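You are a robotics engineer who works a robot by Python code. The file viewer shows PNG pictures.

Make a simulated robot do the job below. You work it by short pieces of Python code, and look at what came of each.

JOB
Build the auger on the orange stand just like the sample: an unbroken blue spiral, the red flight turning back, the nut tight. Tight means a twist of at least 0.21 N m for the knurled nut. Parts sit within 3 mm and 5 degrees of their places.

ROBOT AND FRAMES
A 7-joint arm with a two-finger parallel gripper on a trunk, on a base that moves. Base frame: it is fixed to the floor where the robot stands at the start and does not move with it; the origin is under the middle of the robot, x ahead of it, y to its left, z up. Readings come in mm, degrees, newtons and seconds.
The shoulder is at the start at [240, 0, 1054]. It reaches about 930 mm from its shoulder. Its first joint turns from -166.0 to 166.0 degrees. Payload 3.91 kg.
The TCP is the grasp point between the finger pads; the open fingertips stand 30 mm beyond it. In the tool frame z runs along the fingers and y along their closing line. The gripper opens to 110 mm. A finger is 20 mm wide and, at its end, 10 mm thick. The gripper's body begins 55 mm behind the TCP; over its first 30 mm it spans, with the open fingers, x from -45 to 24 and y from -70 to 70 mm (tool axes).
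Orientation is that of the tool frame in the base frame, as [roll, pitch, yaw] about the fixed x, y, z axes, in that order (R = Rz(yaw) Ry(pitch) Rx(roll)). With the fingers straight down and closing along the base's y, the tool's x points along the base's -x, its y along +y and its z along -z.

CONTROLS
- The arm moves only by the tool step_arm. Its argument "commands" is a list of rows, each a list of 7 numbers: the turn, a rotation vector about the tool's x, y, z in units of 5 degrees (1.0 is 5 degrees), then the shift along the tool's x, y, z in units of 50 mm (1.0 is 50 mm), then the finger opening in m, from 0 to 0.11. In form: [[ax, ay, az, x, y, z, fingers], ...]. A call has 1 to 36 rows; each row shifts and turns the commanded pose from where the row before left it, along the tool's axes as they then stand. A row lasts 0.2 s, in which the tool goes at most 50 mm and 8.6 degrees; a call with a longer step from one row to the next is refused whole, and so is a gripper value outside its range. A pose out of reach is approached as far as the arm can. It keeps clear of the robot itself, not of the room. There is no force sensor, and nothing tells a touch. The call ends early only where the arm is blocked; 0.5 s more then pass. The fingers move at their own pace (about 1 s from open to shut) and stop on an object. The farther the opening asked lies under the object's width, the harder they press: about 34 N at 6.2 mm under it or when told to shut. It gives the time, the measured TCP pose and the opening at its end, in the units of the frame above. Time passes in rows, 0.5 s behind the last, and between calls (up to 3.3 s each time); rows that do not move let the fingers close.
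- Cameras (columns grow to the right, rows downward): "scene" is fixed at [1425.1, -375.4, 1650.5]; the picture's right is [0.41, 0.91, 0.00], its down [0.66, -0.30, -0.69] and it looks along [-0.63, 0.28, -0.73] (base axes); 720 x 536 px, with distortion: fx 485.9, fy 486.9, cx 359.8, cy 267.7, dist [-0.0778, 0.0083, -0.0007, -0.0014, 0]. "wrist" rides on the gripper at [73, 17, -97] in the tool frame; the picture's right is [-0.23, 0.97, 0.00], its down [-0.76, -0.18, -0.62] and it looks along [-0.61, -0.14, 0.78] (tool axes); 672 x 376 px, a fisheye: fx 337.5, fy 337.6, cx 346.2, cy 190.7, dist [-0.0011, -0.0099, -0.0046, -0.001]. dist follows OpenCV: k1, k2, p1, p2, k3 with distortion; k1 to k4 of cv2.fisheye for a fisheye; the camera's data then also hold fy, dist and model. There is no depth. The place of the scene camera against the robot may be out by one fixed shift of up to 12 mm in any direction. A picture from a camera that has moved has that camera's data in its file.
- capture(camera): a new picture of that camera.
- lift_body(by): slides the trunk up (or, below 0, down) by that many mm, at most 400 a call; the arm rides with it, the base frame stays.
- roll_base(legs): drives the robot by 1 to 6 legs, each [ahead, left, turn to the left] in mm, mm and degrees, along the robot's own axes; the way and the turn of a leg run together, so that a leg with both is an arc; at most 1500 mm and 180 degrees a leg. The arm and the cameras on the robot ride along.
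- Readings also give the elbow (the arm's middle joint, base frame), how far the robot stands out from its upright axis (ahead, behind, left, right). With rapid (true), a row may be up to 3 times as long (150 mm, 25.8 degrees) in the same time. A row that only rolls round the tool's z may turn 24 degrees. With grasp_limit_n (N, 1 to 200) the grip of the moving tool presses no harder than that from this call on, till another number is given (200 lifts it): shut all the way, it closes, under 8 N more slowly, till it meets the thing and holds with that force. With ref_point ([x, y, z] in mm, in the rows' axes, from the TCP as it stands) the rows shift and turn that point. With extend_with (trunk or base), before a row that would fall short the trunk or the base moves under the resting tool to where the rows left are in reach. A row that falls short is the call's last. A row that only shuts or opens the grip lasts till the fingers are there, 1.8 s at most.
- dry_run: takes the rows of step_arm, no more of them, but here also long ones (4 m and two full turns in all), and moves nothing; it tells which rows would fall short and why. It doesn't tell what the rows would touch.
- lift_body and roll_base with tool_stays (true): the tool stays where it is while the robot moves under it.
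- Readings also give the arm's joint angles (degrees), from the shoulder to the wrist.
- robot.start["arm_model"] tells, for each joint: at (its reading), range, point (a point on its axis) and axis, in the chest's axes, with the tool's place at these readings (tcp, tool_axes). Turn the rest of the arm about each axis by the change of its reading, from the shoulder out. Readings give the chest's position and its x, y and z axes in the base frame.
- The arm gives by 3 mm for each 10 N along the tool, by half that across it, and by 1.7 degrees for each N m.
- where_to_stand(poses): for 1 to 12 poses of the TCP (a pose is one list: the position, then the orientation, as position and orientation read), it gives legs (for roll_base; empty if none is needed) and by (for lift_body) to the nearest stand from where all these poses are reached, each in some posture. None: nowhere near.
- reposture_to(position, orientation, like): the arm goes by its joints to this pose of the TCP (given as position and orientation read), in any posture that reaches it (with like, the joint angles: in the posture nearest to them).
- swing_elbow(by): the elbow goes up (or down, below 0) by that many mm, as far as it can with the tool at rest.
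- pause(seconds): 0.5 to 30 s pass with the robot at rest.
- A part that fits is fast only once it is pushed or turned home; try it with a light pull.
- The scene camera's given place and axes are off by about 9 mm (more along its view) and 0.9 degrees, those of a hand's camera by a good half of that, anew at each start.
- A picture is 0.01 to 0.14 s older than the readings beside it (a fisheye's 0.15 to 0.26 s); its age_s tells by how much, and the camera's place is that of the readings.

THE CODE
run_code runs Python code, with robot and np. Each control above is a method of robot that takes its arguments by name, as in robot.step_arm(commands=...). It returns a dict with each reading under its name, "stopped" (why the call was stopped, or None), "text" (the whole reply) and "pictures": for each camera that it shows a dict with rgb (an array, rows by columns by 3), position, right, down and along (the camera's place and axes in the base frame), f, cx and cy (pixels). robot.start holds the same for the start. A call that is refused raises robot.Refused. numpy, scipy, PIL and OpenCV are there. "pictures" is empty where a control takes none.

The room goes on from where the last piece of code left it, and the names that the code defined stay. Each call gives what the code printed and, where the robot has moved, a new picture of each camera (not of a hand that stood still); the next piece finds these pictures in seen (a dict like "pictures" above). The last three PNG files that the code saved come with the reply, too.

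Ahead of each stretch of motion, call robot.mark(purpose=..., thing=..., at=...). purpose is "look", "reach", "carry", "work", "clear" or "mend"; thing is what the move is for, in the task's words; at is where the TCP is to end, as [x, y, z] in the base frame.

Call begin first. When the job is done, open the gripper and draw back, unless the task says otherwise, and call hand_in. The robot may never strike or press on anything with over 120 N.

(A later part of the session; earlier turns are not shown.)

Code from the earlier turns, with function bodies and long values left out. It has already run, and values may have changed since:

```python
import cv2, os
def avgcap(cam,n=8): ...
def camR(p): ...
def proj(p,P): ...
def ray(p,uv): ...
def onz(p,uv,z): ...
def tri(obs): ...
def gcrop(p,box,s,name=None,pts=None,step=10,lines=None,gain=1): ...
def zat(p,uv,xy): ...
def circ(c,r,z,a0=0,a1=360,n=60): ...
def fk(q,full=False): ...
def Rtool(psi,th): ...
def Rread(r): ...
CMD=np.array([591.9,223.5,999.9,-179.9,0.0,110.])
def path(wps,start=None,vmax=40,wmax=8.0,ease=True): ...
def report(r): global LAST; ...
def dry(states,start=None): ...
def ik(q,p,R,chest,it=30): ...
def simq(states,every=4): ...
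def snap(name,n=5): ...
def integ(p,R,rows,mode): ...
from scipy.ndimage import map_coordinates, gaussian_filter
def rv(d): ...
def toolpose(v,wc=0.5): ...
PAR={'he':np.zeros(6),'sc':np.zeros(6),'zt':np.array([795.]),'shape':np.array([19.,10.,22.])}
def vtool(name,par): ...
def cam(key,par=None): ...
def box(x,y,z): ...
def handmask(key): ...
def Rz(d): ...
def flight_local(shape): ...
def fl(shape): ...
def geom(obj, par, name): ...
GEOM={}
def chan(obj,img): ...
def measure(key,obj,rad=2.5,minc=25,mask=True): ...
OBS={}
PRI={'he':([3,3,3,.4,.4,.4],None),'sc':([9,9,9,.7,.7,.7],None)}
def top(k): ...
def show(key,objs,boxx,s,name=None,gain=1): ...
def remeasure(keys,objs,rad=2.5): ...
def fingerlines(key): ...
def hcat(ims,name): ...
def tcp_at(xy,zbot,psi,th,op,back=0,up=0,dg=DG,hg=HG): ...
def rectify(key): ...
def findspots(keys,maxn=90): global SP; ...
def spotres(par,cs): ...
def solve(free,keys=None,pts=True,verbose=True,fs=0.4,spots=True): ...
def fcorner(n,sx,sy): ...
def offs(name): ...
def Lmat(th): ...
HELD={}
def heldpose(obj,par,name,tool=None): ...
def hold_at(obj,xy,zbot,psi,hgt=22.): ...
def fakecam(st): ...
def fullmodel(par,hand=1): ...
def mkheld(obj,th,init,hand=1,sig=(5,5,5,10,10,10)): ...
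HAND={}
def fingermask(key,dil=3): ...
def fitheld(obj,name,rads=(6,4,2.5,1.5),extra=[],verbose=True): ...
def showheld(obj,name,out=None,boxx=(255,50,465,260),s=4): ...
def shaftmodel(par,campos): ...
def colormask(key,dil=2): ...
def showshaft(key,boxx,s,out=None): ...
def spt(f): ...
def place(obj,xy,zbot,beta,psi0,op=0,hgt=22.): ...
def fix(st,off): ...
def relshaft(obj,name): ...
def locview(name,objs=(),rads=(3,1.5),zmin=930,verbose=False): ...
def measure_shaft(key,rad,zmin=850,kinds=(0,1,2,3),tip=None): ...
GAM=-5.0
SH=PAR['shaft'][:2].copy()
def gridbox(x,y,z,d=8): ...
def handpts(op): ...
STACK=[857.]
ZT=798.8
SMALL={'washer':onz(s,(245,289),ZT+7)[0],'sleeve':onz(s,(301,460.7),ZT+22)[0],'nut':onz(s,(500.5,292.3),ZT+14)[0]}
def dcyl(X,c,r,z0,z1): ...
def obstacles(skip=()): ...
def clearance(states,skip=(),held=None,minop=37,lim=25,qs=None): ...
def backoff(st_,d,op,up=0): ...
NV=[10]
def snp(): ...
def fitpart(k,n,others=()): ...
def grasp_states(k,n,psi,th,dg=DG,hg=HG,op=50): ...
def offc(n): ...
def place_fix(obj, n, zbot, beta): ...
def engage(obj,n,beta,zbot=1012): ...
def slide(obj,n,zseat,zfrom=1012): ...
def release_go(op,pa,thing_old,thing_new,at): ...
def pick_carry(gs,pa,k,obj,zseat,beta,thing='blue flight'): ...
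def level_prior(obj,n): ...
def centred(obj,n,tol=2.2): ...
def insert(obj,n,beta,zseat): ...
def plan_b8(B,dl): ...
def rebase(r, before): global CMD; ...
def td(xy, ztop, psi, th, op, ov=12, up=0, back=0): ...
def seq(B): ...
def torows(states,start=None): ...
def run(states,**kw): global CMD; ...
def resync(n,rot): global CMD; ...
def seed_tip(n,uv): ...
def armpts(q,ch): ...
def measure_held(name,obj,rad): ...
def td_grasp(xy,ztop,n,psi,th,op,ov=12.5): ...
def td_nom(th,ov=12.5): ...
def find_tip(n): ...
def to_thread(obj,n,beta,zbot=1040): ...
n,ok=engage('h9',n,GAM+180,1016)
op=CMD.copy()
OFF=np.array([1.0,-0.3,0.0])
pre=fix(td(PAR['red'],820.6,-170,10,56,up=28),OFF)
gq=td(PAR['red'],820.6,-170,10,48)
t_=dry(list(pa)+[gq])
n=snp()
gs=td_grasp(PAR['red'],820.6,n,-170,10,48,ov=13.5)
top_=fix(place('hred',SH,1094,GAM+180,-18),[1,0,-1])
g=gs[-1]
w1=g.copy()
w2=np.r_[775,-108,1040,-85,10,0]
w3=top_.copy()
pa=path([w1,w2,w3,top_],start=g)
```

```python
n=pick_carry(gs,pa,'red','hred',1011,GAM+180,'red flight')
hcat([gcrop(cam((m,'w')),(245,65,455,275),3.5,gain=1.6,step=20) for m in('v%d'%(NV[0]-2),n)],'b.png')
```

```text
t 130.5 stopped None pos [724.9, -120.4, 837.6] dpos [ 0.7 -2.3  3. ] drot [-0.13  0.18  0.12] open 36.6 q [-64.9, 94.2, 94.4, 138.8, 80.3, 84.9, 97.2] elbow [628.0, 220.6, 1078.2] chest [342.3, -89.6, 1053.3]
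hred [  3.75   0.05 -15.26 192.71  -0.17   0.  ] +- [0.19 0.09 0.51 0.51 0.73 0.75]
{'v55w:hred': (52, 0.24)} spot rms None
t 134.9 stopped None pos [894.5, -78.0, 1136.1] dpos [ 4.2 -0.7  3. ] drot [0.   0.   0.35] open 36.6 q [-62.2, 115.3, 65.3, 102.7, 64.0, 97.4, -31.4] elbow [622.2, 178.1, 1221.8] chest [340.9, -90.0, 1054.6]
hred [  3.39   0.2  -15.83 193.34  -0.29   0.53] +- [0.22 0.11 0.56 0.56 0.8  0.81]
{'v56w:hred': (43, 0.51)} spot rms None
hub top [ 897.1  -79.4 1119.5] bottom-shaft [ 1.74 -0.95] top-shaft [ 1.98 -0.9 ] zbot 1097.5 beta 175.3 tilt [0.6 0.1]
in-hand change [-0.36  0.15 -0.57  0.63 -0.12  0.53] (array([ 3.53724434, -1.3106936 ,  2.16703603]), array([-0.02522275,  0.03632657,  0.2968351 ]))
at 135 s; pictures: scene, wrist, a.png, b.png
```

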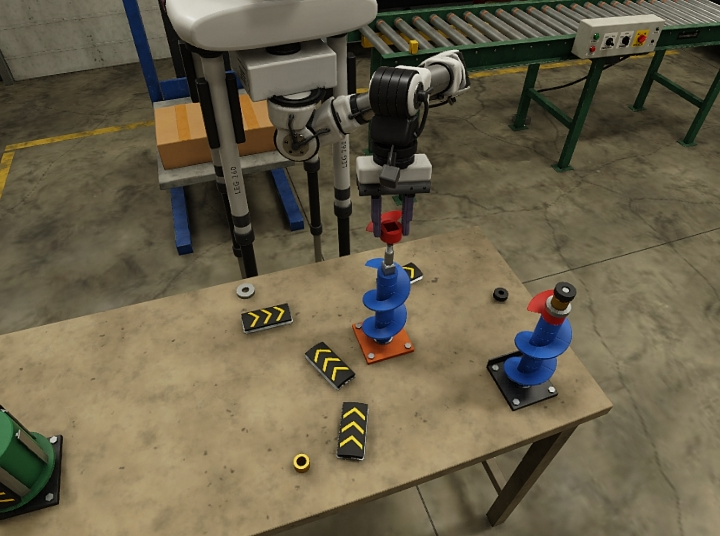

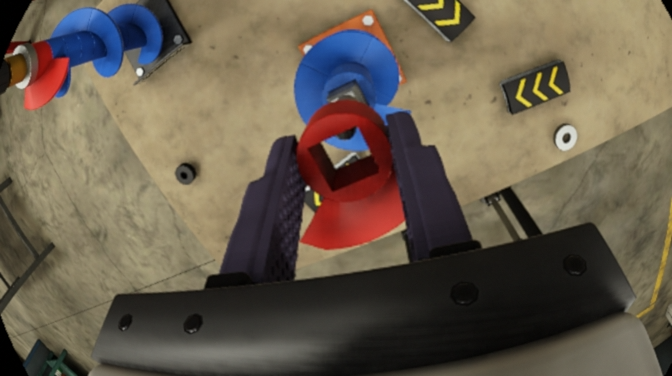

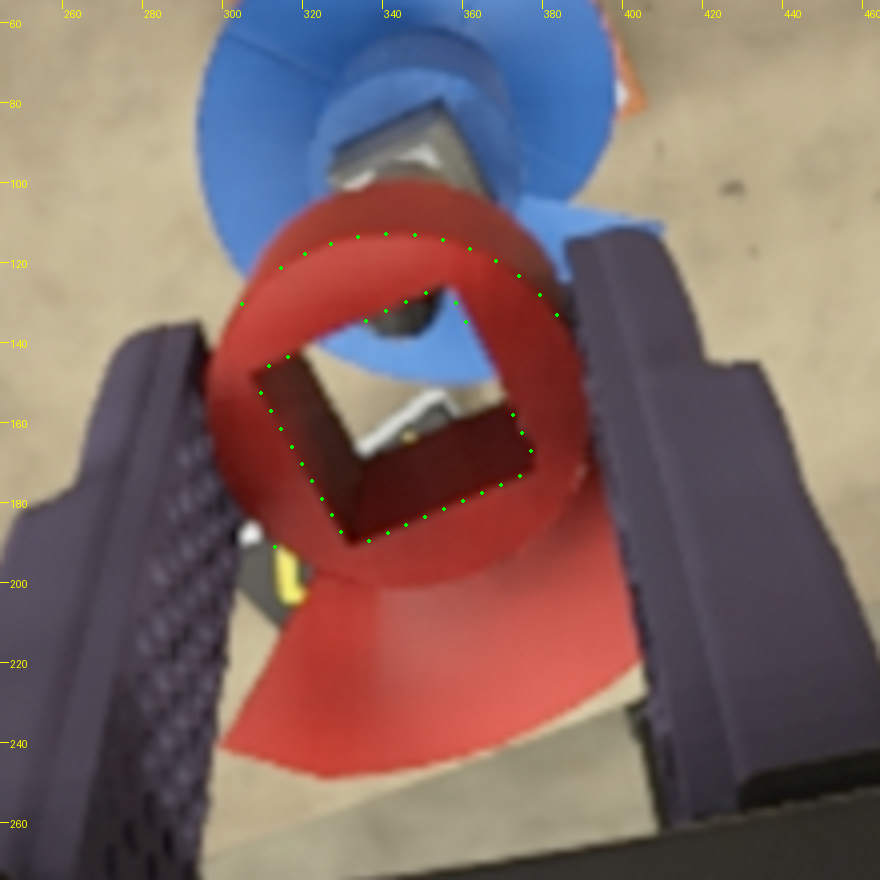

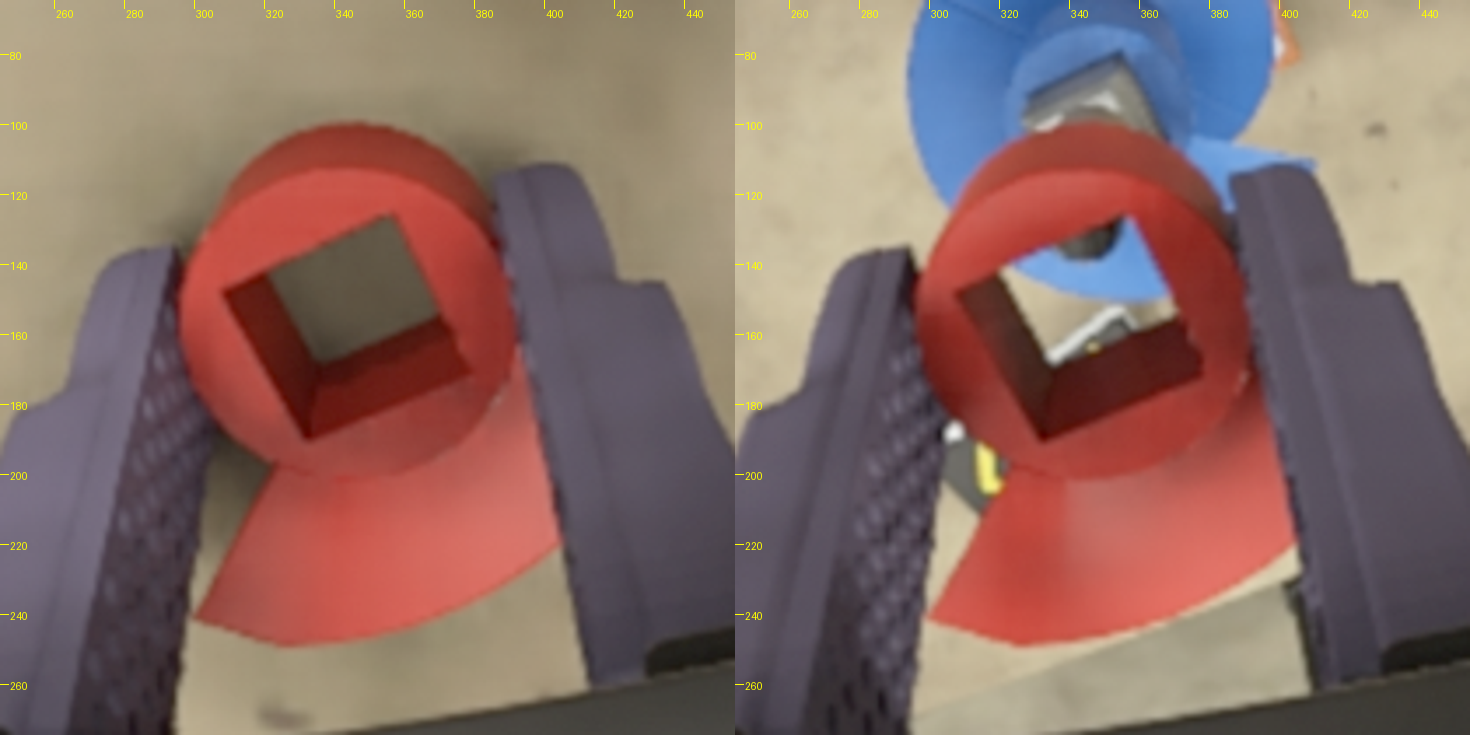

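```python
PAR['hred']=np.array([3.6,0.05,-15.6,192.8,0,0]); PRI['hred']=([.5,.5,.3,.3,.15,.15],PAR['hred'].copy())
cm=cam((n,'w')); sq=np.array([[-10,10,0],[-10,-10,0],[10,-10,0],[10,10,0],[-10,10,0]])@Rz(GAM).T
gcrop(cm,(305,60,385,150),9,'b.png',lines=[proj(cm,circ(SH,5,PAR['sdim'][4])),proj(cm,sq+[*SH,1029.7]),proj(cm,circ(SH,18.8,1011))],gain=1.4)
print(proj(cm,sq+[*SH,1029.7]).round(1)); relshaft('hred',n)
```

```text
[[342.7 126.4]
 [370.7 113.7]
 [357.1  86.2]
 [328.6  99.7]
 [342.7 126.4]]
hub top [ 897.3  -79.6 1119.7] bottom-shaft [ 2.12 -1.12] top-shaft [ 2.13 -1.11] zbot 1097.7 beta 174.7 tilt [0. 0.]
at 135 s; pictures: b.png
```

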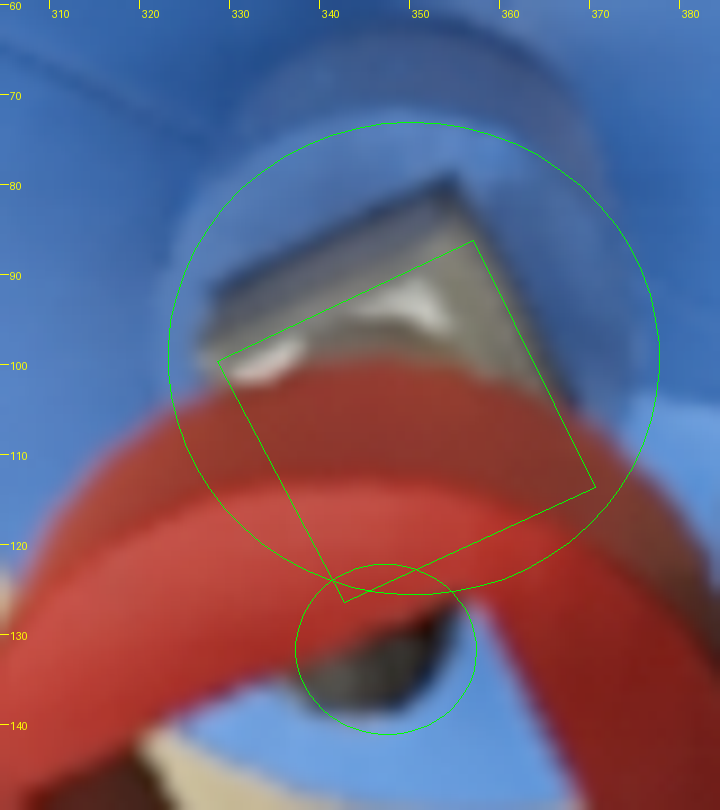

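```python
seed_tip(n,proj(cm,[*SH,PAR['sdim'][4]])[0]+[-2.3,-2.3]); relshaft('hred',n)
n=to_thread('hred',n,GAM+180,1044); os.replace('a.png','b.png'); c=centred('hred',n); print('centred',c)
if c:
    n,ok=engage('hred',n,GAM+180,1019); print('engaged',ok)
    if ok:
        g=CMD.copy(); g[2]-=8.7; m=CMD.copy(); m[2]-=5.5; run([m,g]); n=snp()
        hcat([gcrop(cam((n,'w')),(270,60,470,280),4,gain=1.7,step=20),gcrop(cam((n,'s')),(350,215,430,305),9,gain=1.4)],'a.png')
```

```text
hub top [ 895.7  -80.  1119.7] bottom-shaft [ 0.5  -1.48] top-shaft [ 0.51 -1.47] zbot 1097.7 beta 174.7 tilt [0. 0.]
step [ -0.5   1.4 -53.7   0.3   0.    0. ]
t 136.3 stopped None pos [890.2, -77.3, 1081.9] dpos [ 0.4 -1.5  2.5] drot [-0.09  0.06  0.18] open 36.6 q [-63.9, 111.7, 69.2, 109.5, 67.9, 92.5, -33.8] elbow [616.8, 192.6, 1197.6] chest [340.8, -90.0, 1054.6]
hred [  3.57   0.24 -15.47 192.83  -0.02   0.02] +- [0.1  0.07 0.25 0.26 0.15 0.15]
{'v57w:hred': (44, 0.51)} spot rms None
tip shift px [2.  3.5] 5.1
n_v57 [ 0.93  0.04 -0.44  0.01 -0.01  0.  ] +- [0.2  0.17 0.43 0.1  0.1  0.1 ]
{'v57w:shaftw': (12, 0.53)} spot rms None
hub top [ 894.4  -78.7 1065.6] bottom-shaft [-0.75 -0.23] top-shaft [-0.74 -0.21] zbot 1043.6 beta 175.0 tilt [0. 0.]
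(array([ 1.14519173, -2.0492523 ,  1.61715205]), array([-0.03298335,  0.02306502,  0.23628801]))
centred True
t 137.8 stopped None pos [891.6, -77.4, 1056.9] dpos [ 1.1 -1.8  2. ] drot [-0.18  0.09  0.03] open 36.6 q [-64.2, 110.0, 71.4, 111.6, 69.9, 90.4, -34.3] elbow [617.2, 198.4, 1187.4] chest [340.7, -90.2, 1054.6]
hub top [ 895.8  -78.3 1040.4] bottom-shaft [0.63 0.2 ] top-shaft [0.67 0.26] zbot 1018.4 beta 174.9 tilt [0.1 0.1]
in-hand change [ 0.01 -0.06  0.   -0.01  0.02 -0.02] (array([ 1.85023586, -1.69282634,  1.04880411]), array([-0.13086765,  0.12118652,  0.11349509]))
engaged True
t 138.5 stopped None pos [890.2, -75.4, 1049.1] dpos [-0.3  0.2  2.9] drot [-0.21 -0.    0.03] open 36.6 q [-64.3, 109.5, 72.1, 112.4, 70.6, 89.8, -34.6] elbow [617.1, 195.0, 1186.1] chest [340.8, -90.0, 1054.6]
at 138 s; pictures: scene, wrist, b.png, a.png
```

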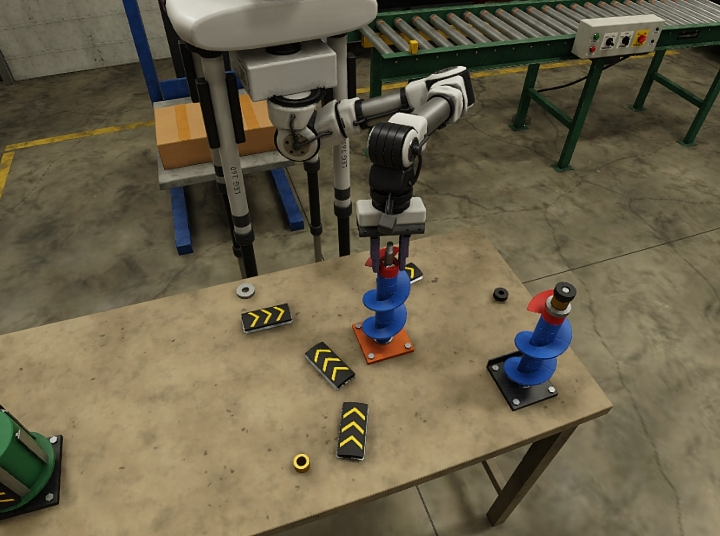

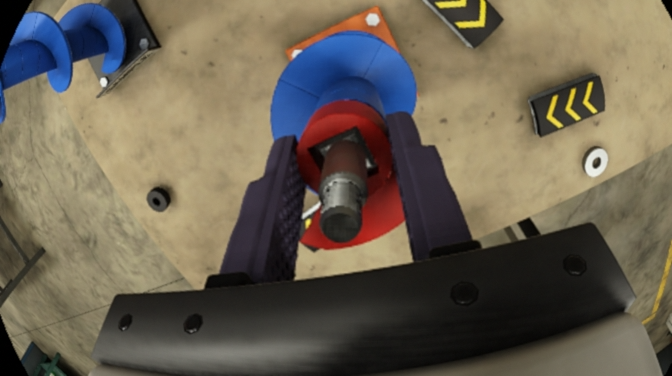

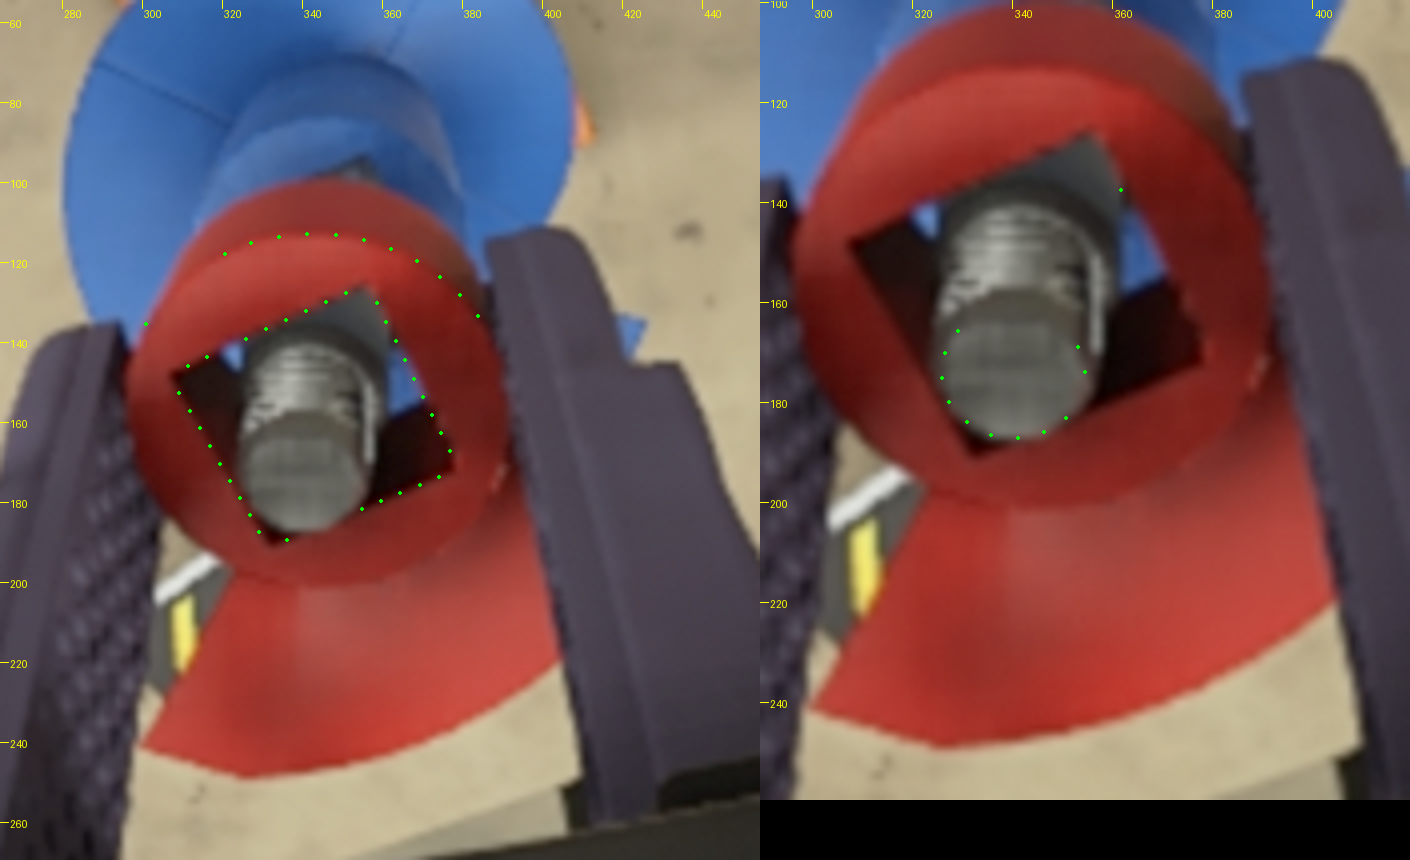

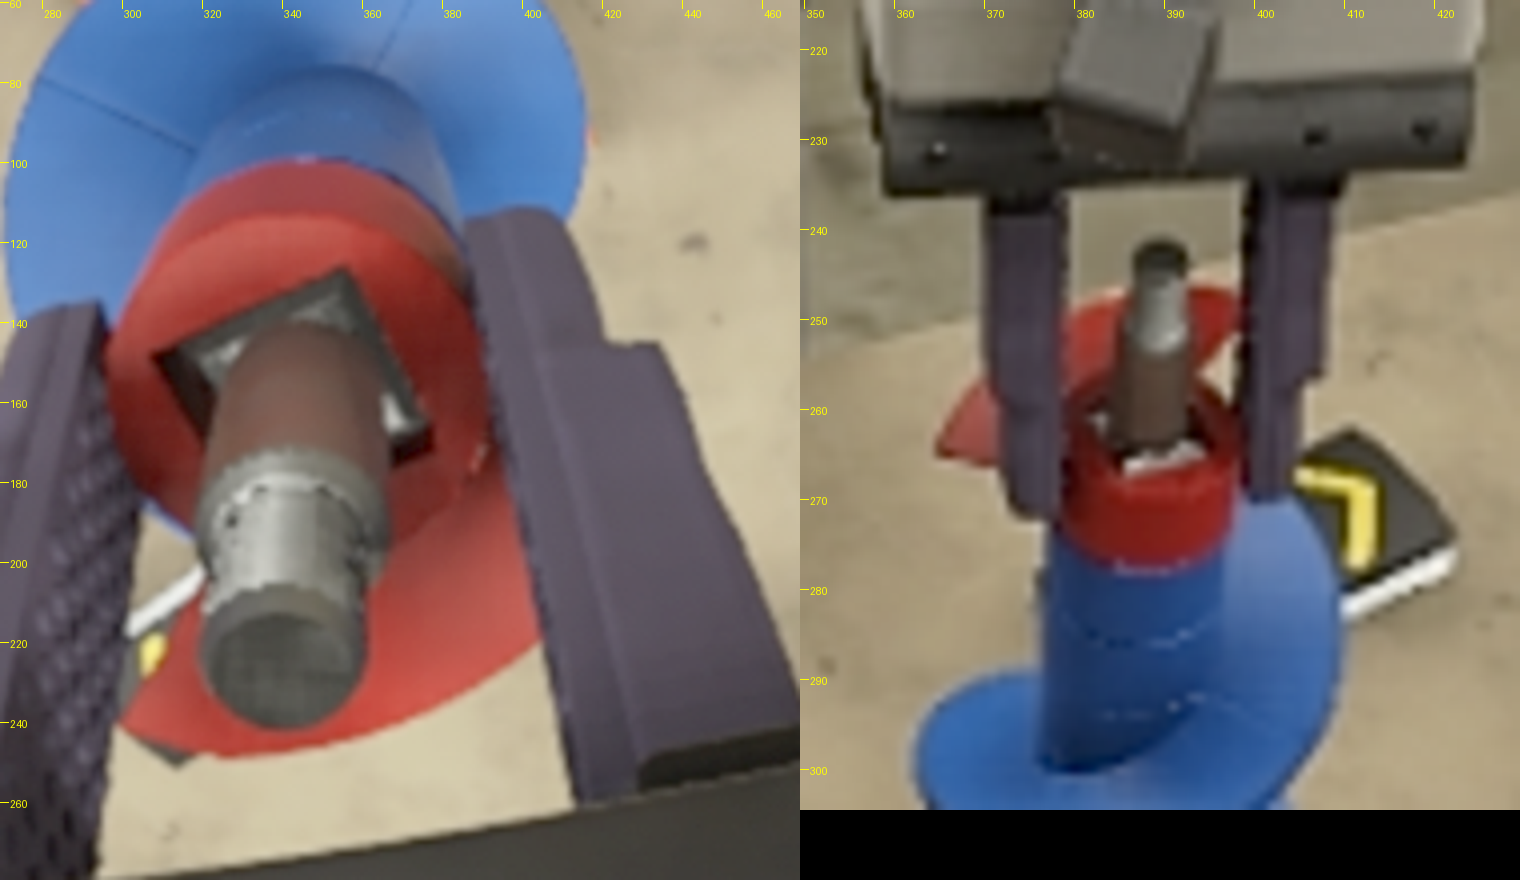

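```python
ANG=np.radians(np.arange(0,360,12.))
def ringlocal(d):
    R,r,hh=d; c,s=np.cos(ANG),np.sin(ANG); z=np.zeros(len(ANG))
    X=np.vstack([np.c_[R*c,R*s,z],np.c_[r*c,r*s,z],np.c_[R*c,R*s,z-hh]]); T=np.tile(np.c_[-s,c,z],(3,1)); return X,T
RK=np.repeat([0,1,2],len(ANG)); RING={}
def ringpose(obj,par,name):
    kind,held=RING[obj]
    if held: return heldpose(obj,par,name)
    return np.r_[par[obj][:2],ZT+par['d_'+kind][2]],np.eye(3)
def mkring(obj,kind,held=False):
    RING[obj]=(kind,held)
    def gm(par,name):
        c,M=ringpose(obj,par,name); return ringlocal(par['d_'+kind])[0]@M.T+c,None
    GEOM[obj]=gm
def measure_ring(key,obj,rad,kinds=(0,1,2),minc=12):
    cm=cam(key); c,M=ringpose(obj,PAR,key[0]); Xl,Tl=ringlocal(PAR['d_'+RING[obj][0]]); X=Xl@M.T+c; T=Tl@M.T
    uv=proj(cm,X); t=proj(cm,X+.3*T)-uv; n=np.c_[-t[:,1],t[:,0]]; n/=np.linalg.norm(n,axis=1)[:,None]
    m=fingermask(key,2) if key[1]=='w' else handmask(key); H,W=m.shape; s=np.arange(-rad-1,rad+1.01,.2); out=[]; o=(cm['position']-c)@M
    if key[1]=='w': m=m|((np.arange(H)[:,None]>np.interp(np.arange(W),[0,110,240,400,595,672],[376,290,282,262,219,300])-3))
    for i in range(len(X)):
        u,v=uv[i]
        if RK[i] not in kinds or not(4<u<W-5 and 4<v<H-5) or m[int(round(v)),int(round(u))]: continue
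        if RK[i]==2:
            d=o-Xl[i]
            if (Xl[i,:2]@d[:2])/np.linalg.norm(Xl[i,:2])/np.linalg.norm(d)<0.15 or np.linalg.norm(uv[i]-uv[i-2*len(ANG)])<3.5: continue
        pr=np.array([map_coordinates(cm['f32'][...,ch],[v+s*n[i,1],u+s*n[i,0]],order=1) for ch in range(3)])
        g=gaussian_filter(np.linalg.norm(pr[:,:-10]-pr[:,10:],axis=0),1.5,mode='nearest'); j=g.argmax()
        if j==0 or j==len(g)-1 or g[j]<minc: continue
        off=s[5+j]+.2*.5*(g[j-1]-g[j+1])/(g[j-1]-2*g[j]+g[j+1]-1e-9); out.append((i,*(uv[i]+off*n[i]),*n[i]))
    return np.array(out).reshape(-1,5)
for k,d in {'washer':[20,8.3,6],'sleeve':[14,8.5,22],'nut':[17,6,14]}.items():
    PAR['d_'+k]=np.array(d,float); PRI['d_'+k]=([2,2,4],np.array(d,float)); PAR[k]=SMALL[k][:2].copy(); PRI[k]=([5,5],PAR[k].copy()); mkring(k,k)
def showring(key,obj,pad=12,size=300):
    cm=cam(key); uv=proj(cm,geom(obj,PAR,key[0])[0]); c=uv.mean(0); h_=int(np.abs(uv-c).max()+pad); bx=(int(c[0])-h_,int(c[1])-h_,int(c[0])+h_,int(c[1])+h_)
    return gcrop(cm,bx,size/(2*h_),pts=uv[:2*len(ANG)] if (key,obj) not in OBS else uv[OBS[(key,obj)][:,0].astype(int)],step=0,gain=1.4)
RV={'washer':['v0','v7','v54','v59','v46'],'sleeve':['v35','v34','v8','v59','v13'],'nut':['v2','v42','v41','v16','v1']}
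for (k,vs),f in zip(RV.items(),'abc'):
    keys=[((v,'w'),k) for v in vs]+[(('v0','s'),k)]
    for rad in(3,2,1.5,1.2):
        for key,_ in keys: OBS[(key,k)]=measure_ring(key,k,rad)
        solve([k,'d_'+k]+['n_'+v for v in vs],keys,pts=False,spots=False,verbose=rad==1.2)
    hcat([showring(key,k,size=260) for key,_ in keys],f+'.png')
```

```text
washer [ 649.19 -312.58] +- [0.28 0.25]
d_washer [20.87  8.05  8.93] +- [0.08 0.08 0.19]
{'v0w:washer': (73, 0.31), 'v7w:washer': (72, 0.21), 'v54w:washer': (68, 0.31), 'v59w:washer': (73, 0.16), 'v46w:washer': (72, 0.19), 'v0s:washer': (60, 0.18)} spot rms None
sleeve [1086.95 -327.86] +- [0.18 0.18]
d_sleeve [13.76  8.22 19.02] +- [0.08 0.08 0.24]
{'v35w:sleeve': (17, 0.6), 'v34w:sleeve': (72, 0.2), 'v8w:sleeve': (64, 0.33), 'v13w:sleeve': (71, 0.22), 'v0s:sleeve': (71, 0.2)} spot rms None
nut [898.46 224.85] +- [0.22 0.25]
d_nut [16.38  6.34 18.2 ] +- [0.06 0.05 0.22]
{'v2w:nut': (61, 0.26), 'v42w:nut': (56, 0.29), 'v41w:nut': (56, 0.3), 'v16w:nut': (68, 0.33), 'v1w:nut': (60, 0.26), 'v0s:nut': (61, 0.25)} spot rms None
at 138 s; pictures: a.png, b.png, c.png
```

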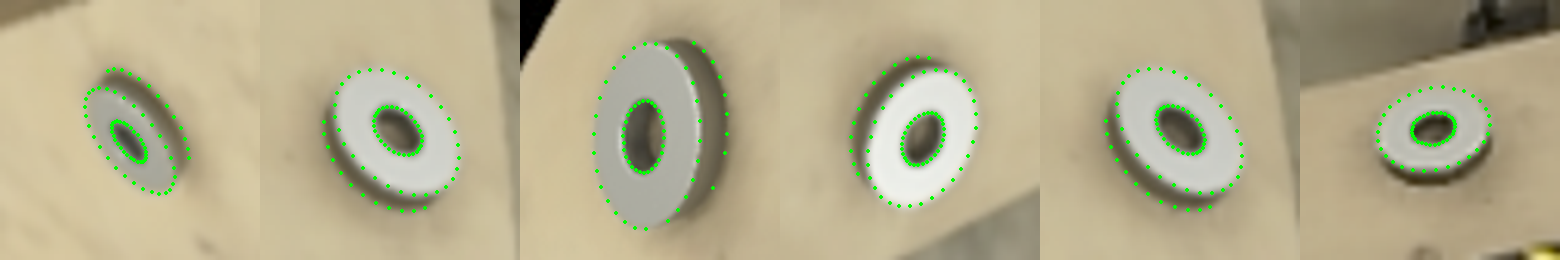

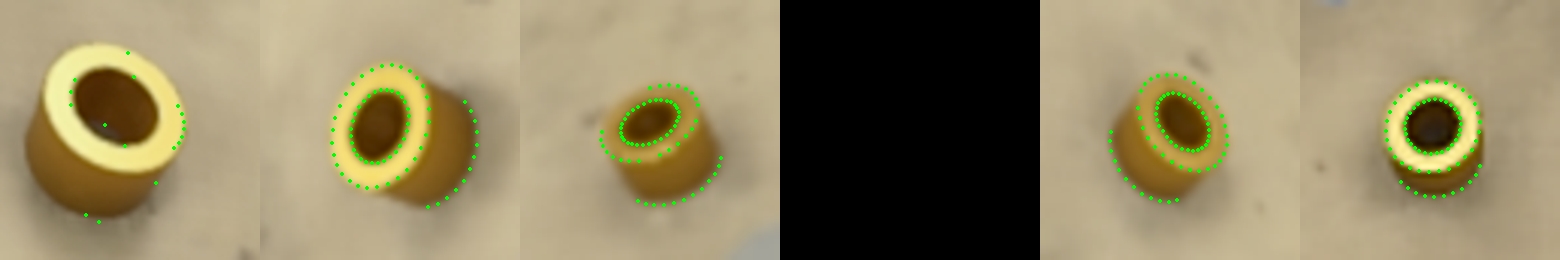

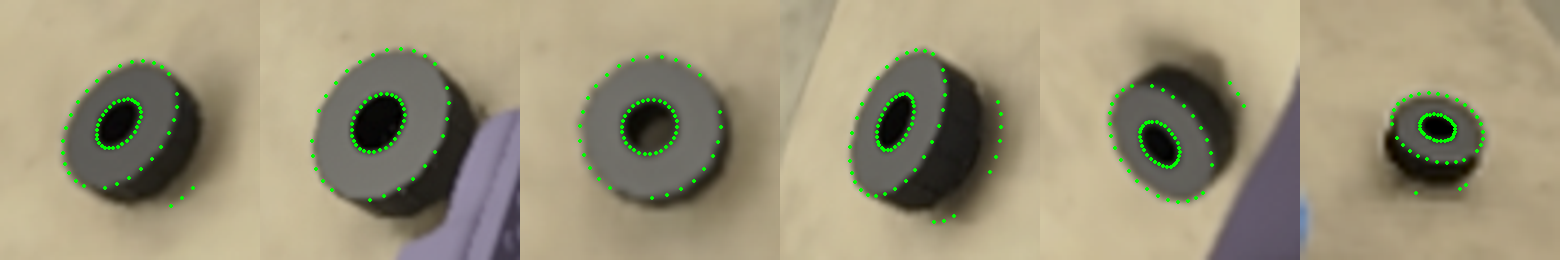

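```python
for k in SMALL: SMALL[k]=np.r_[PAR[k],ZT+PAR['d_'+k][2]]
STACK[0]=1033.
op=CMD.copy(); op[5]=54
OFF=np.array([1.0,-1.5,2.0])
pre=fix(td(PAR['washer'],ZT+8.7,-30,0,62,ov=6,up=26),OFF); gq=td(PAR['washer'],ZT+8.7,-30,0,54,ov=6)
w1=op.copy(); w1[2]+=30; w2=op.copy(); w2[:3]+=[-45,-12,52]; w2[4]=8
pa=path([w1,w2,np.r_[715,-215,1010,-25,3,62],pre],start=op,vmax=40); clearance(list(pa)+[gq]); t_=dry(list(pa)+[gq]); print(t_); print(pa.round(0))
```

```text
n 15 clear {('fing', 'shaft'): (12.1, 0), ('fing', 'tip'): (11.7, 1), ('fing', 'auger'): (0.6, 0), ('fing', 'washer'): (8.0, 14), ('fing', 'table'): (2.7, 14)} 
  qmin [-67. 111.  62. 111.  57.  60. -87.] qmax [-19. 121. 104. 142.  83.  95. -34.] qend [-19. 117. 104. 141.  83.  60. -87.]
every row is in reach
[[ 891.  -76. 1065.  -18.   10.   54.]
 [ 871.  -80. 1092.  -18.    9.   54.]
 [ 837.  -92. 1098.  -18.    8.   54.]
 [ 807. -112. 1089.  -19.    6.   55.]
 [ 781. -135. 1075.  -20.    6.   57.]
 [ 759. -160. 1058.  -22.    5.   59.]
 [ 739. -185. 1038.  -23.    4.   61.]
 [ 720. -209. 1016.  -25.    3.   62.]
 [ 702. -231.  992.  -26.    2.   62.]
 [ 686. -251.  965.  -27.    2.   62.]
 [ 673. -270.  936.  -28.    1.   62.]
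 [ 661. -287.  905.  -29.    1.   62.]
 [ 652. -303.  872.  -30.    0.   62.]
 [ 648. -311.  856.  -30.    0.   62.]]
at 138 s; pictures: scene, wrist
```

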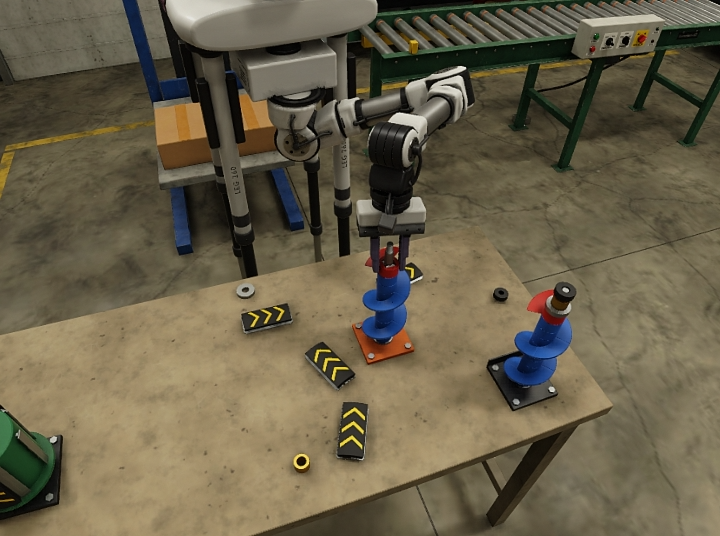

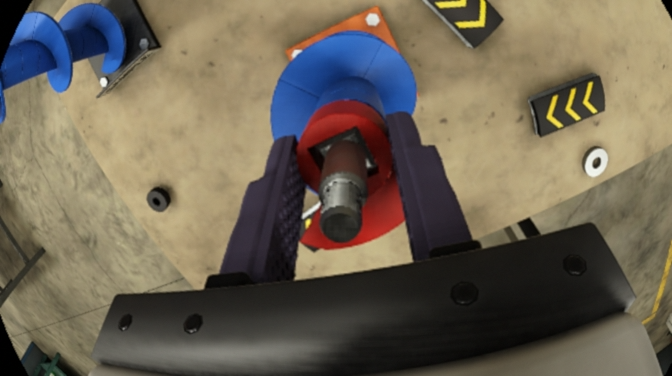

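```python
w2=op.copy(); w2[:3]+=[-42,0,58]; w2[4]=8; w1[2]=op[2]+36
pa=path([w1,w2,np.r_[715,-215,1010,-25,3,62],pre],start=op,vmax=40); clearance(pa)
release_go(op,pa,'red flight','washer',gq)
def fitring(k,n,rads=(7,4,2,1.2)):
    key=(n,'w'); old=PAR[k].copy(); PRI[k]=([1.5,1.5],old)
    for rad in rads:
        OBS[(key,k)]=measure_ring(key,k,rad); solve([k,'n_'+n],[(key,k)],pts=False,spots=False,verbose=rad==rads[-1],fs=max(.3,rad/4))
    print('moved',(PAR[k]-old).round(2),'offs',[x.round(2) for x in offs(n)],'tcp',vtool(n,PAR)[0].round(1)); showring(key,k,size=700).save('a.png')
n=snp(); fitring('washer',n); gcrop(cam((n,'s')),(345,235,425,365),8,'b.png',gain=1.3)
```

```text
n 14 clear {('fing', 'shaft'): (12.3, 0), ('fing', 'tip'): (16.1, 1), ('fing', 'auger'): (1.2, 0), ('fing', 'washer'): (21.0, 13)} 
  qmin [-69. 111.  61. 110.  57.  62. -84.] qmax [-22. 121. 100. 142.  78.  96. -34.] qend [-22. 119. 100. 142.  78.  62. -84.]
t 139.2 stopped None pos [891.8, -76.1, 1048.2] dpos [ 1.3 -0.5  2. ] drot [-0.21 -0.    0.03] open 53.3 q [-64.3, 109.5, 72.2, 112.5, 70.7, 89.7, -34.6] elbow [619.8, 197.9, 1183.9] chest [340.8, -90.0, 1054.6]
t 142.6 stopped None pos [648.5, -311.6, 855.8] dpos [ 0.3 -0.5  0.3] drot [-0.26  0.15  0.2 ] open 61.2 q [-23.5, 105.2, 93.9, 141.9, 83.5, 75.4, -87.1] elbow [776.9, 18.0, 1146.6] chest [340.8, -89.9, 1054.1]
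washer [ 648.59 -311.1 ] +- [0.5 0.5]
{'v60w:washer': (43, 0.46)} spot rms None
moved [-0.59  1.48] offs [array([-0.28, -1.01,  0.36]), array([-0.35,  0.12,  0.18])] tcp [ 647.9 -312.1  855.9]
at 143 s; pictures: scene, wrist, a.png, b.png
```

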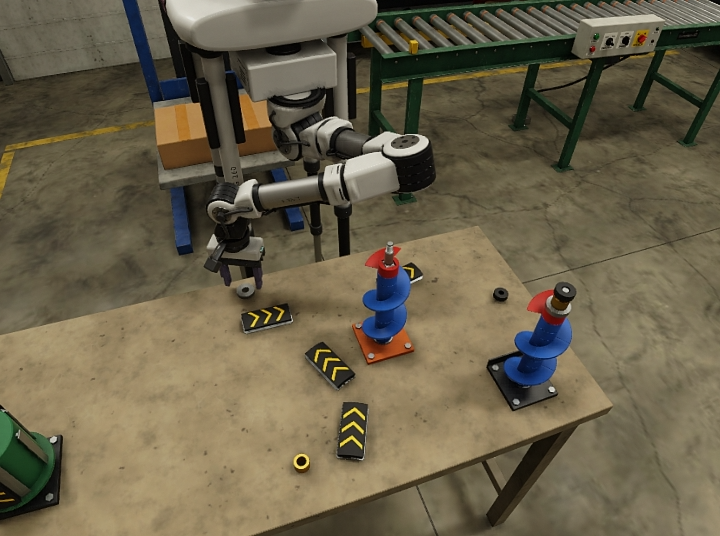

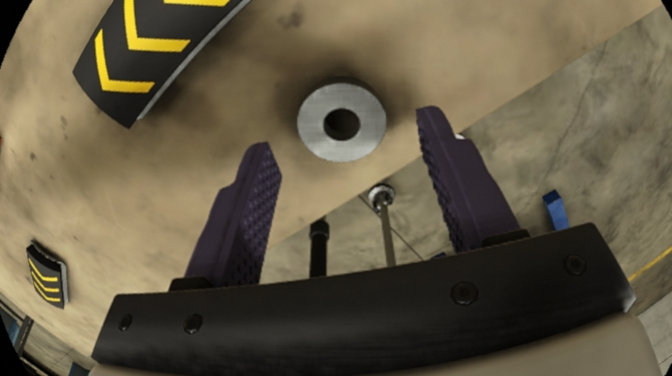

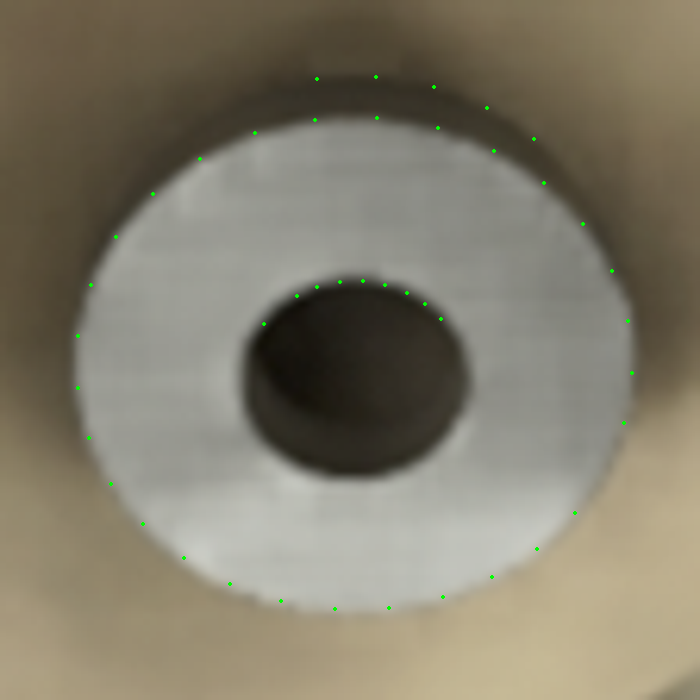

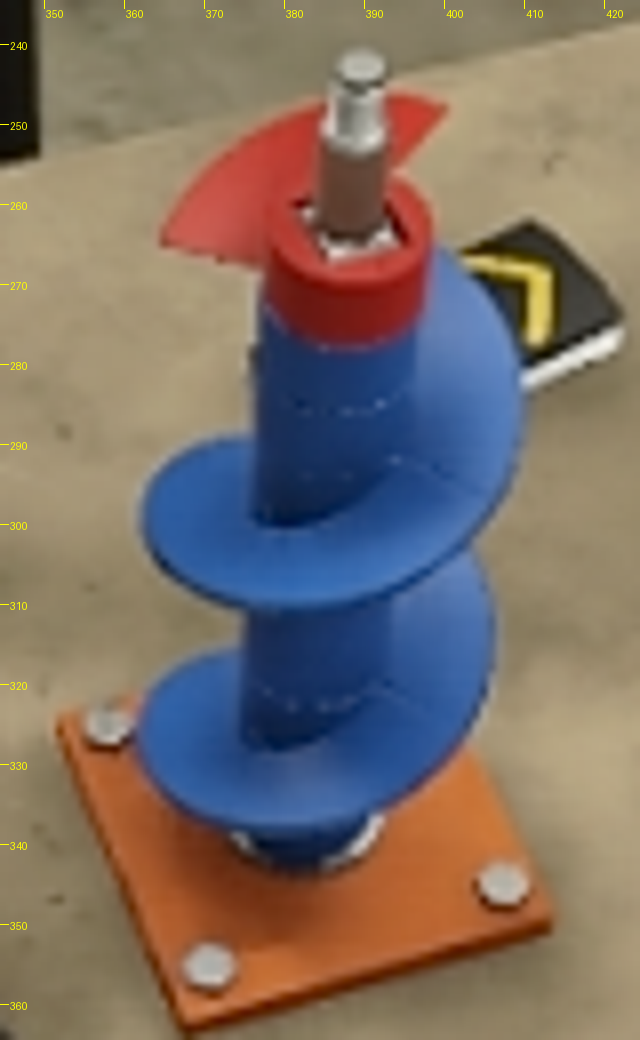

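```python
key=(n,'w'); PRI['d_washer']=([.1,1,.3],np.array([21,8.4,8.5]))
for rad in(2.5,1.2):
    OBS[(key,'washer')]=measure_ring(key,'washer',rad); solve(['washer','d_washer','n_'+n],[(key,'washer')],pts=False,spots=False,verbose=rad<2)
print(offs(n))
def mkheldring(obj,kind,th,init):
    HELD[obj]=th; HAND[obj]=1; PAR[obj]=np.array(list(init)+[0,0,0],float); PRI[obj]=([3,3,1.0,.01,.5,.5],PAR[obj].copy()); mkring(obj,kind,True)
def fitheldring(obj,n,rads=(6,3,1.5),kinds=(0,1,2)):
    key=(n,'w')
    for rad in rads:
        OBS[(key,obj)]=measure_ring(key,obj,rad,kinds); solve([obj],[(key,obj)],pts=False,spots=False,verbose=rad==rads[-1],fs=max(.3,rad/4))
def ring_at(obj,zbot,psi,xy=None):
    xy=SH if xy is None else xy; hgt=PAR['d_'+RING[obj][0]][2]; return np.r_[np.array([xy[0],xy[1],zbot+hgt])-Rz(psi)@PAR[obj][:3],psi,HELD[obj],0]
def relring(obj,n):
    c,M=heldpose(obj,PAR,n); print('top-shaft',(c[:2]-SH).round(2),'zbot',(c[2]-PAR['d_'+RING[obj][0]][2]).round(1),'tilt',np.degrees(M[:2,2]).round(1),'offs',[x.round(2) for x in offs(n)]); return c
hw=PAR['d_washer'][2]
gs=td_grasp(PAR['washer'],ZT+hw,n,-30,0,53,ov=hw-2.5); clearance(gs,skip=('washer',))
mkheldring('hw','washer',0,td_nom(0,hw-2.5))
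top_=fix(ring_at('hw',1092,-30),[1.3,-1.3,1.5]); g=gs[-1]
w1=g.copy(); w1[:3]+=[4,4,45]; w2=np.r_[750,-215,1050,-30,0,0]; w3=top_.copy(); w3[:3]+=[-40,-38,0]
pa=path([w1,w2,w3,top_],start=g); clearance(pa,skip=('washer',),lim=30); print(dry(list(gs)+list(pa)))
```

```text
washer [ 648.33 -310.84] +- [0.51 0.5 ]
d_washer [20.92  8.62  8.67] +- [0.07 0.06 0.27]
{'v60w:washer': (63, 0.32)} spot rms None
(array([-0.24967843, -1.03763453,  0.41164571]), array([-0.33649683,  0.13573568,  0.17517443]))
n 6 clear {('fing', 'table'): (2.1, 5)} 
  qmin [-23. 104.  95. 142.  85.  74. -88.] qmax [-23. 105.  99. 142.  88.  75. -87.] qend [-23. 104.  99. 142.  88.  74. -88.]
n 14 clear {('fing', 'table'): (20.8, 0), ('fing', 'tip'): (13.0, 12)} 
  qmin [-53. 105.  61.  97.  59.  75. -87.] qmax [-24. 110.  95. 142.  85. 113. -22.] qend [-53. 108.  64.  97.  68. 113. -22.]
every row is in reach
at 143 s; pictures: scene, wrist
```

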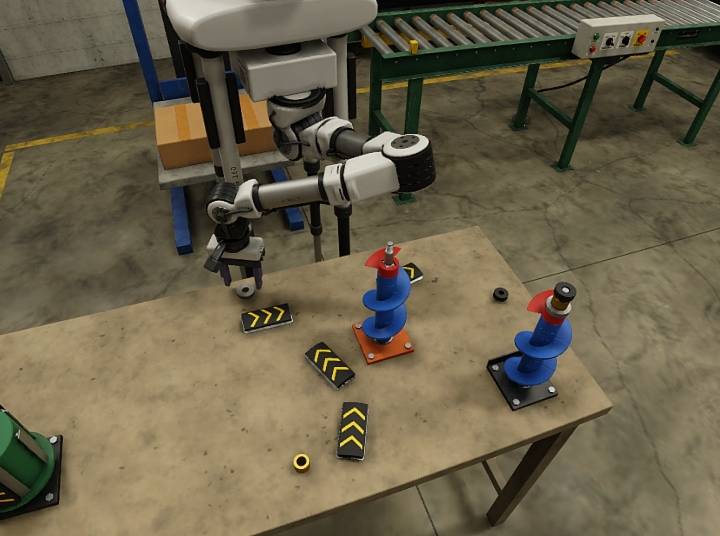

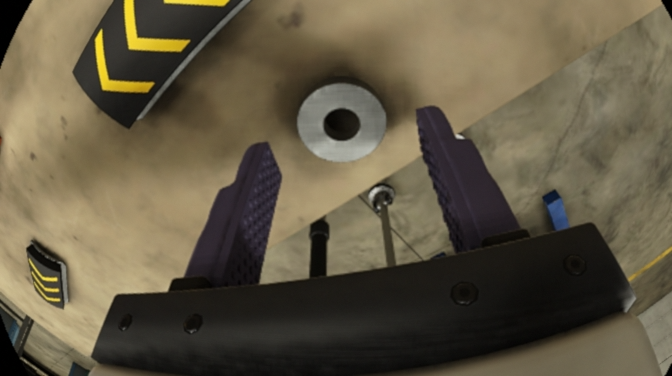

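```python
r=run(gs); n=snp(); fitheldring('hw',n); x0=PAR['hw'].copy(); n0=n
assert 39<r['opening']<43
SMALL.pop('washer')
robot.mark(purpose='carry',thing='washer',at=[round(x) for x in ring_at('hw',1033,-30)[:3]])
run(pa); n=snp(); fitheldring('hw',n); relring('hw',n); print(PAR['hw']-x0)
cm=cam((n,'w'))
hcat([gcrop(cam((n0,'w')),(270,70,430,230),4.5,gain=1.5,step=20),gcrop(cm,(270,70,430,230),4.5,gain=1.5,step=20,lines=[proj(cm,circ(SH,5,PAR['sdim'][4])),proj(cm,circ(SH,18.8,1033))])],'a.png')
```

```text
t 144.2 stopped None pos [648.9, -310.6, 832.7] dpos [ 0.3 -0.8  1.8] drot [-0.21  0.24  0.2 ] open 40.8 q [-22.7, 103.7, 98.2, 141.7, 87.8, 73.8, -87.7] elbow [778.6, 13.8, 1132.1] chest [341.3, -89.8, 1053.5]
hw [ -1.34   0.16 -24.2    0.     0.09  -0.41] +- [0.24 0.08 0.41 0.01 0.41 0.4 ]
{'v61w:hw': (56, 0.33)} spot rms None
t 148.1 stopped None pos [895.0, -79.6, 1125.1] dpos [ 1.1 -2.4  2.1] drot [-0.21  0.24  0.2 ] open 40.8 q [-53.7, 109.1, 64.7, 96.8, 66.0, 111.1, -22.0] elbow [667.6, 163.0, 1186.6] chest [342.1, -90.3, 1054.7]
hw [ -0.96   0.15 -23.83   0.    -0.01  -0.42] +- [0.21 0.08 0.37 0.01 0.44 0.4 ]
{'v62w:hw': (49, 0.4)} spot rms None
top-shaft [-1.26 -1.21] zbot 1092.5 tilt [-0.2  0.4] offs [array([ 0.88, -3.03,  2.  ]), array([-0.23,  0.19,  0.2 ])]
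[ 0.37897339 -0.00268707  0.36646784  0.00000007 -0.09360162 -0.01075025]
at 148 s; pictures: scene, wrist, a.png
```

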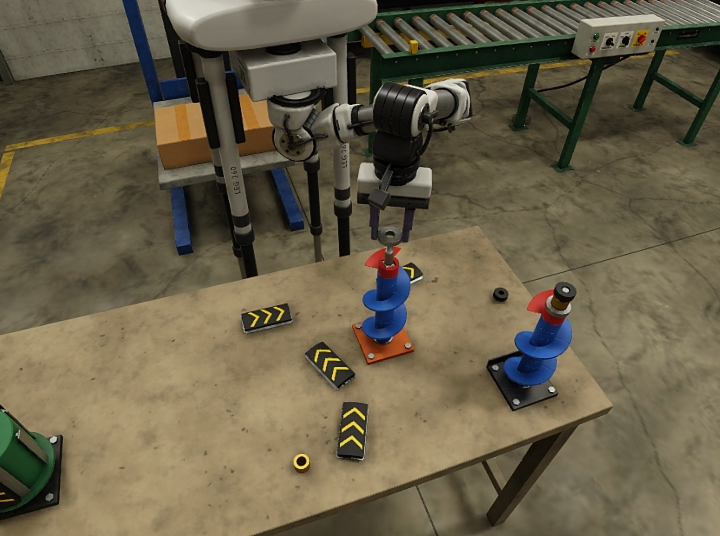

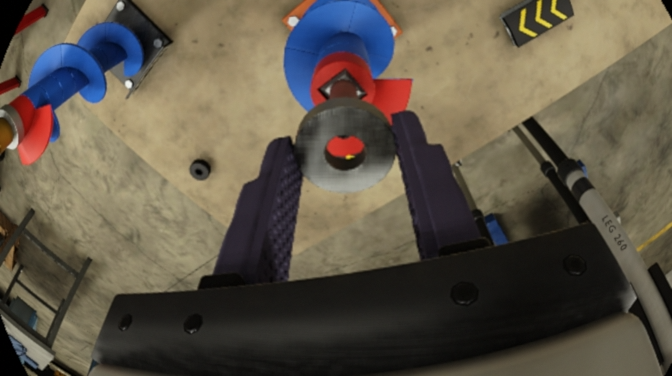

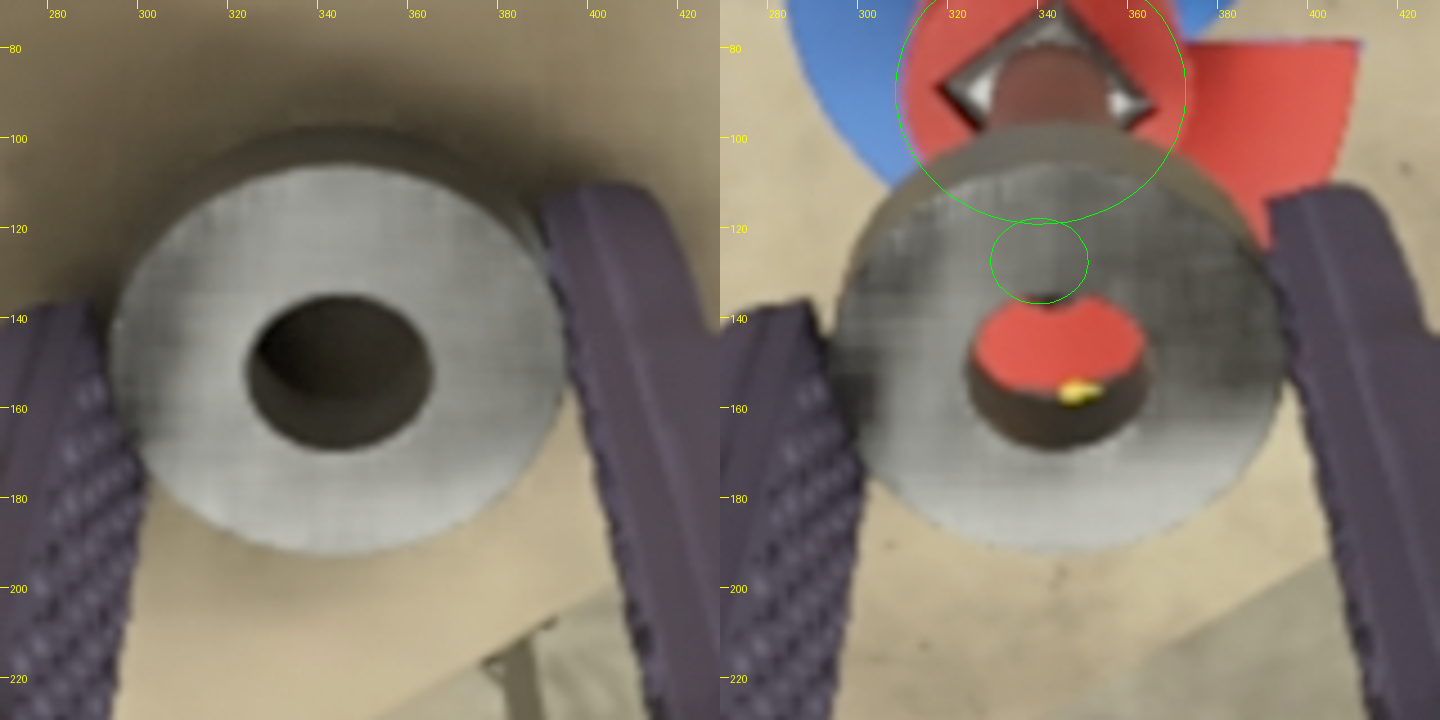

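```python
seed_tip(n,proj(cm,[*SH,PAR['sdim'][4]])[0]+[1.3,0.5]); relring('hw',n)
def ring_fix(obj,n,zbot): return fix(ring_at(obj,zbot,CMD[3]),offs(n)[0])
def ring_view(obj,n,out='a.png'):
    cm=cam((n,'w')); c,M=heldpose(obj,PAR,n); d=PAR['d_'+RING[obj][0]]
    gcrop(cm,(285,90,405,220),7,out,gain=1.5,step=20,lines=[proj(cm,circ(SH,5,PAR['sdim'][4])),proj(cm,circ(c,d[1],c[2])),proj(cm,circ(c,d[0],c[2]))])
def tiponly(n):
    key=(n,'w')
    for rad in(2,1.5):
        OBS[(key,'shaftw')]=measure_shaft(key,rad,kinds=(3,)); solve(['n_'+n],[(key,'shaftw')],pts=False,spots=False,verbose=2 if rad<2 else 0)
run(path([ring_fix('hw',n,1085),ring_fix('hw',n,1066)],vmax=10)); n=snp(); find_tip(n); tiponly(n); relring('hw',n); ring_view('hw',n)
```

```text
top-shaft [-0.66 -0.96] zbot 1092.5 tilt [-0.2  0.4] offs [array([ 1.48, -2.78,  2.  ]), array([-0.23,  0.19,  0.2 ])]
t 149.2 stopped None pos [896.4, -77.8, 1096.5] dpos [ 2.  -1.4  0. ] drot [-0.21  0.24  0.2 ] open 40.8 q [-56.1, 110.4, 69.2, 99.8, 65.1, 105.4, -20.9] elbow [654.5, 167.5, 1189.1] chest [342.1, -90.2, 1054.6]
tip shift px [-0.5  1.5] 6.2
n_v63 [ 0.34 -0.39 -0.12 -0.    0.    0.  ] +- [0.22 0.21 0.41 0.1  0.1  0.1 ]
{'v63w:shaftw': (14, 0.4)} spot rms None
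top-shaft [0.64 0.69] zbot 1064.0 tilt [-0.2  0.5] offs [array([ 2.21, -1.99, -0.01]), array([-0.24,  0.2 ,  0.15])]
at 149 s; pictures: scene, wrist, a.png
```

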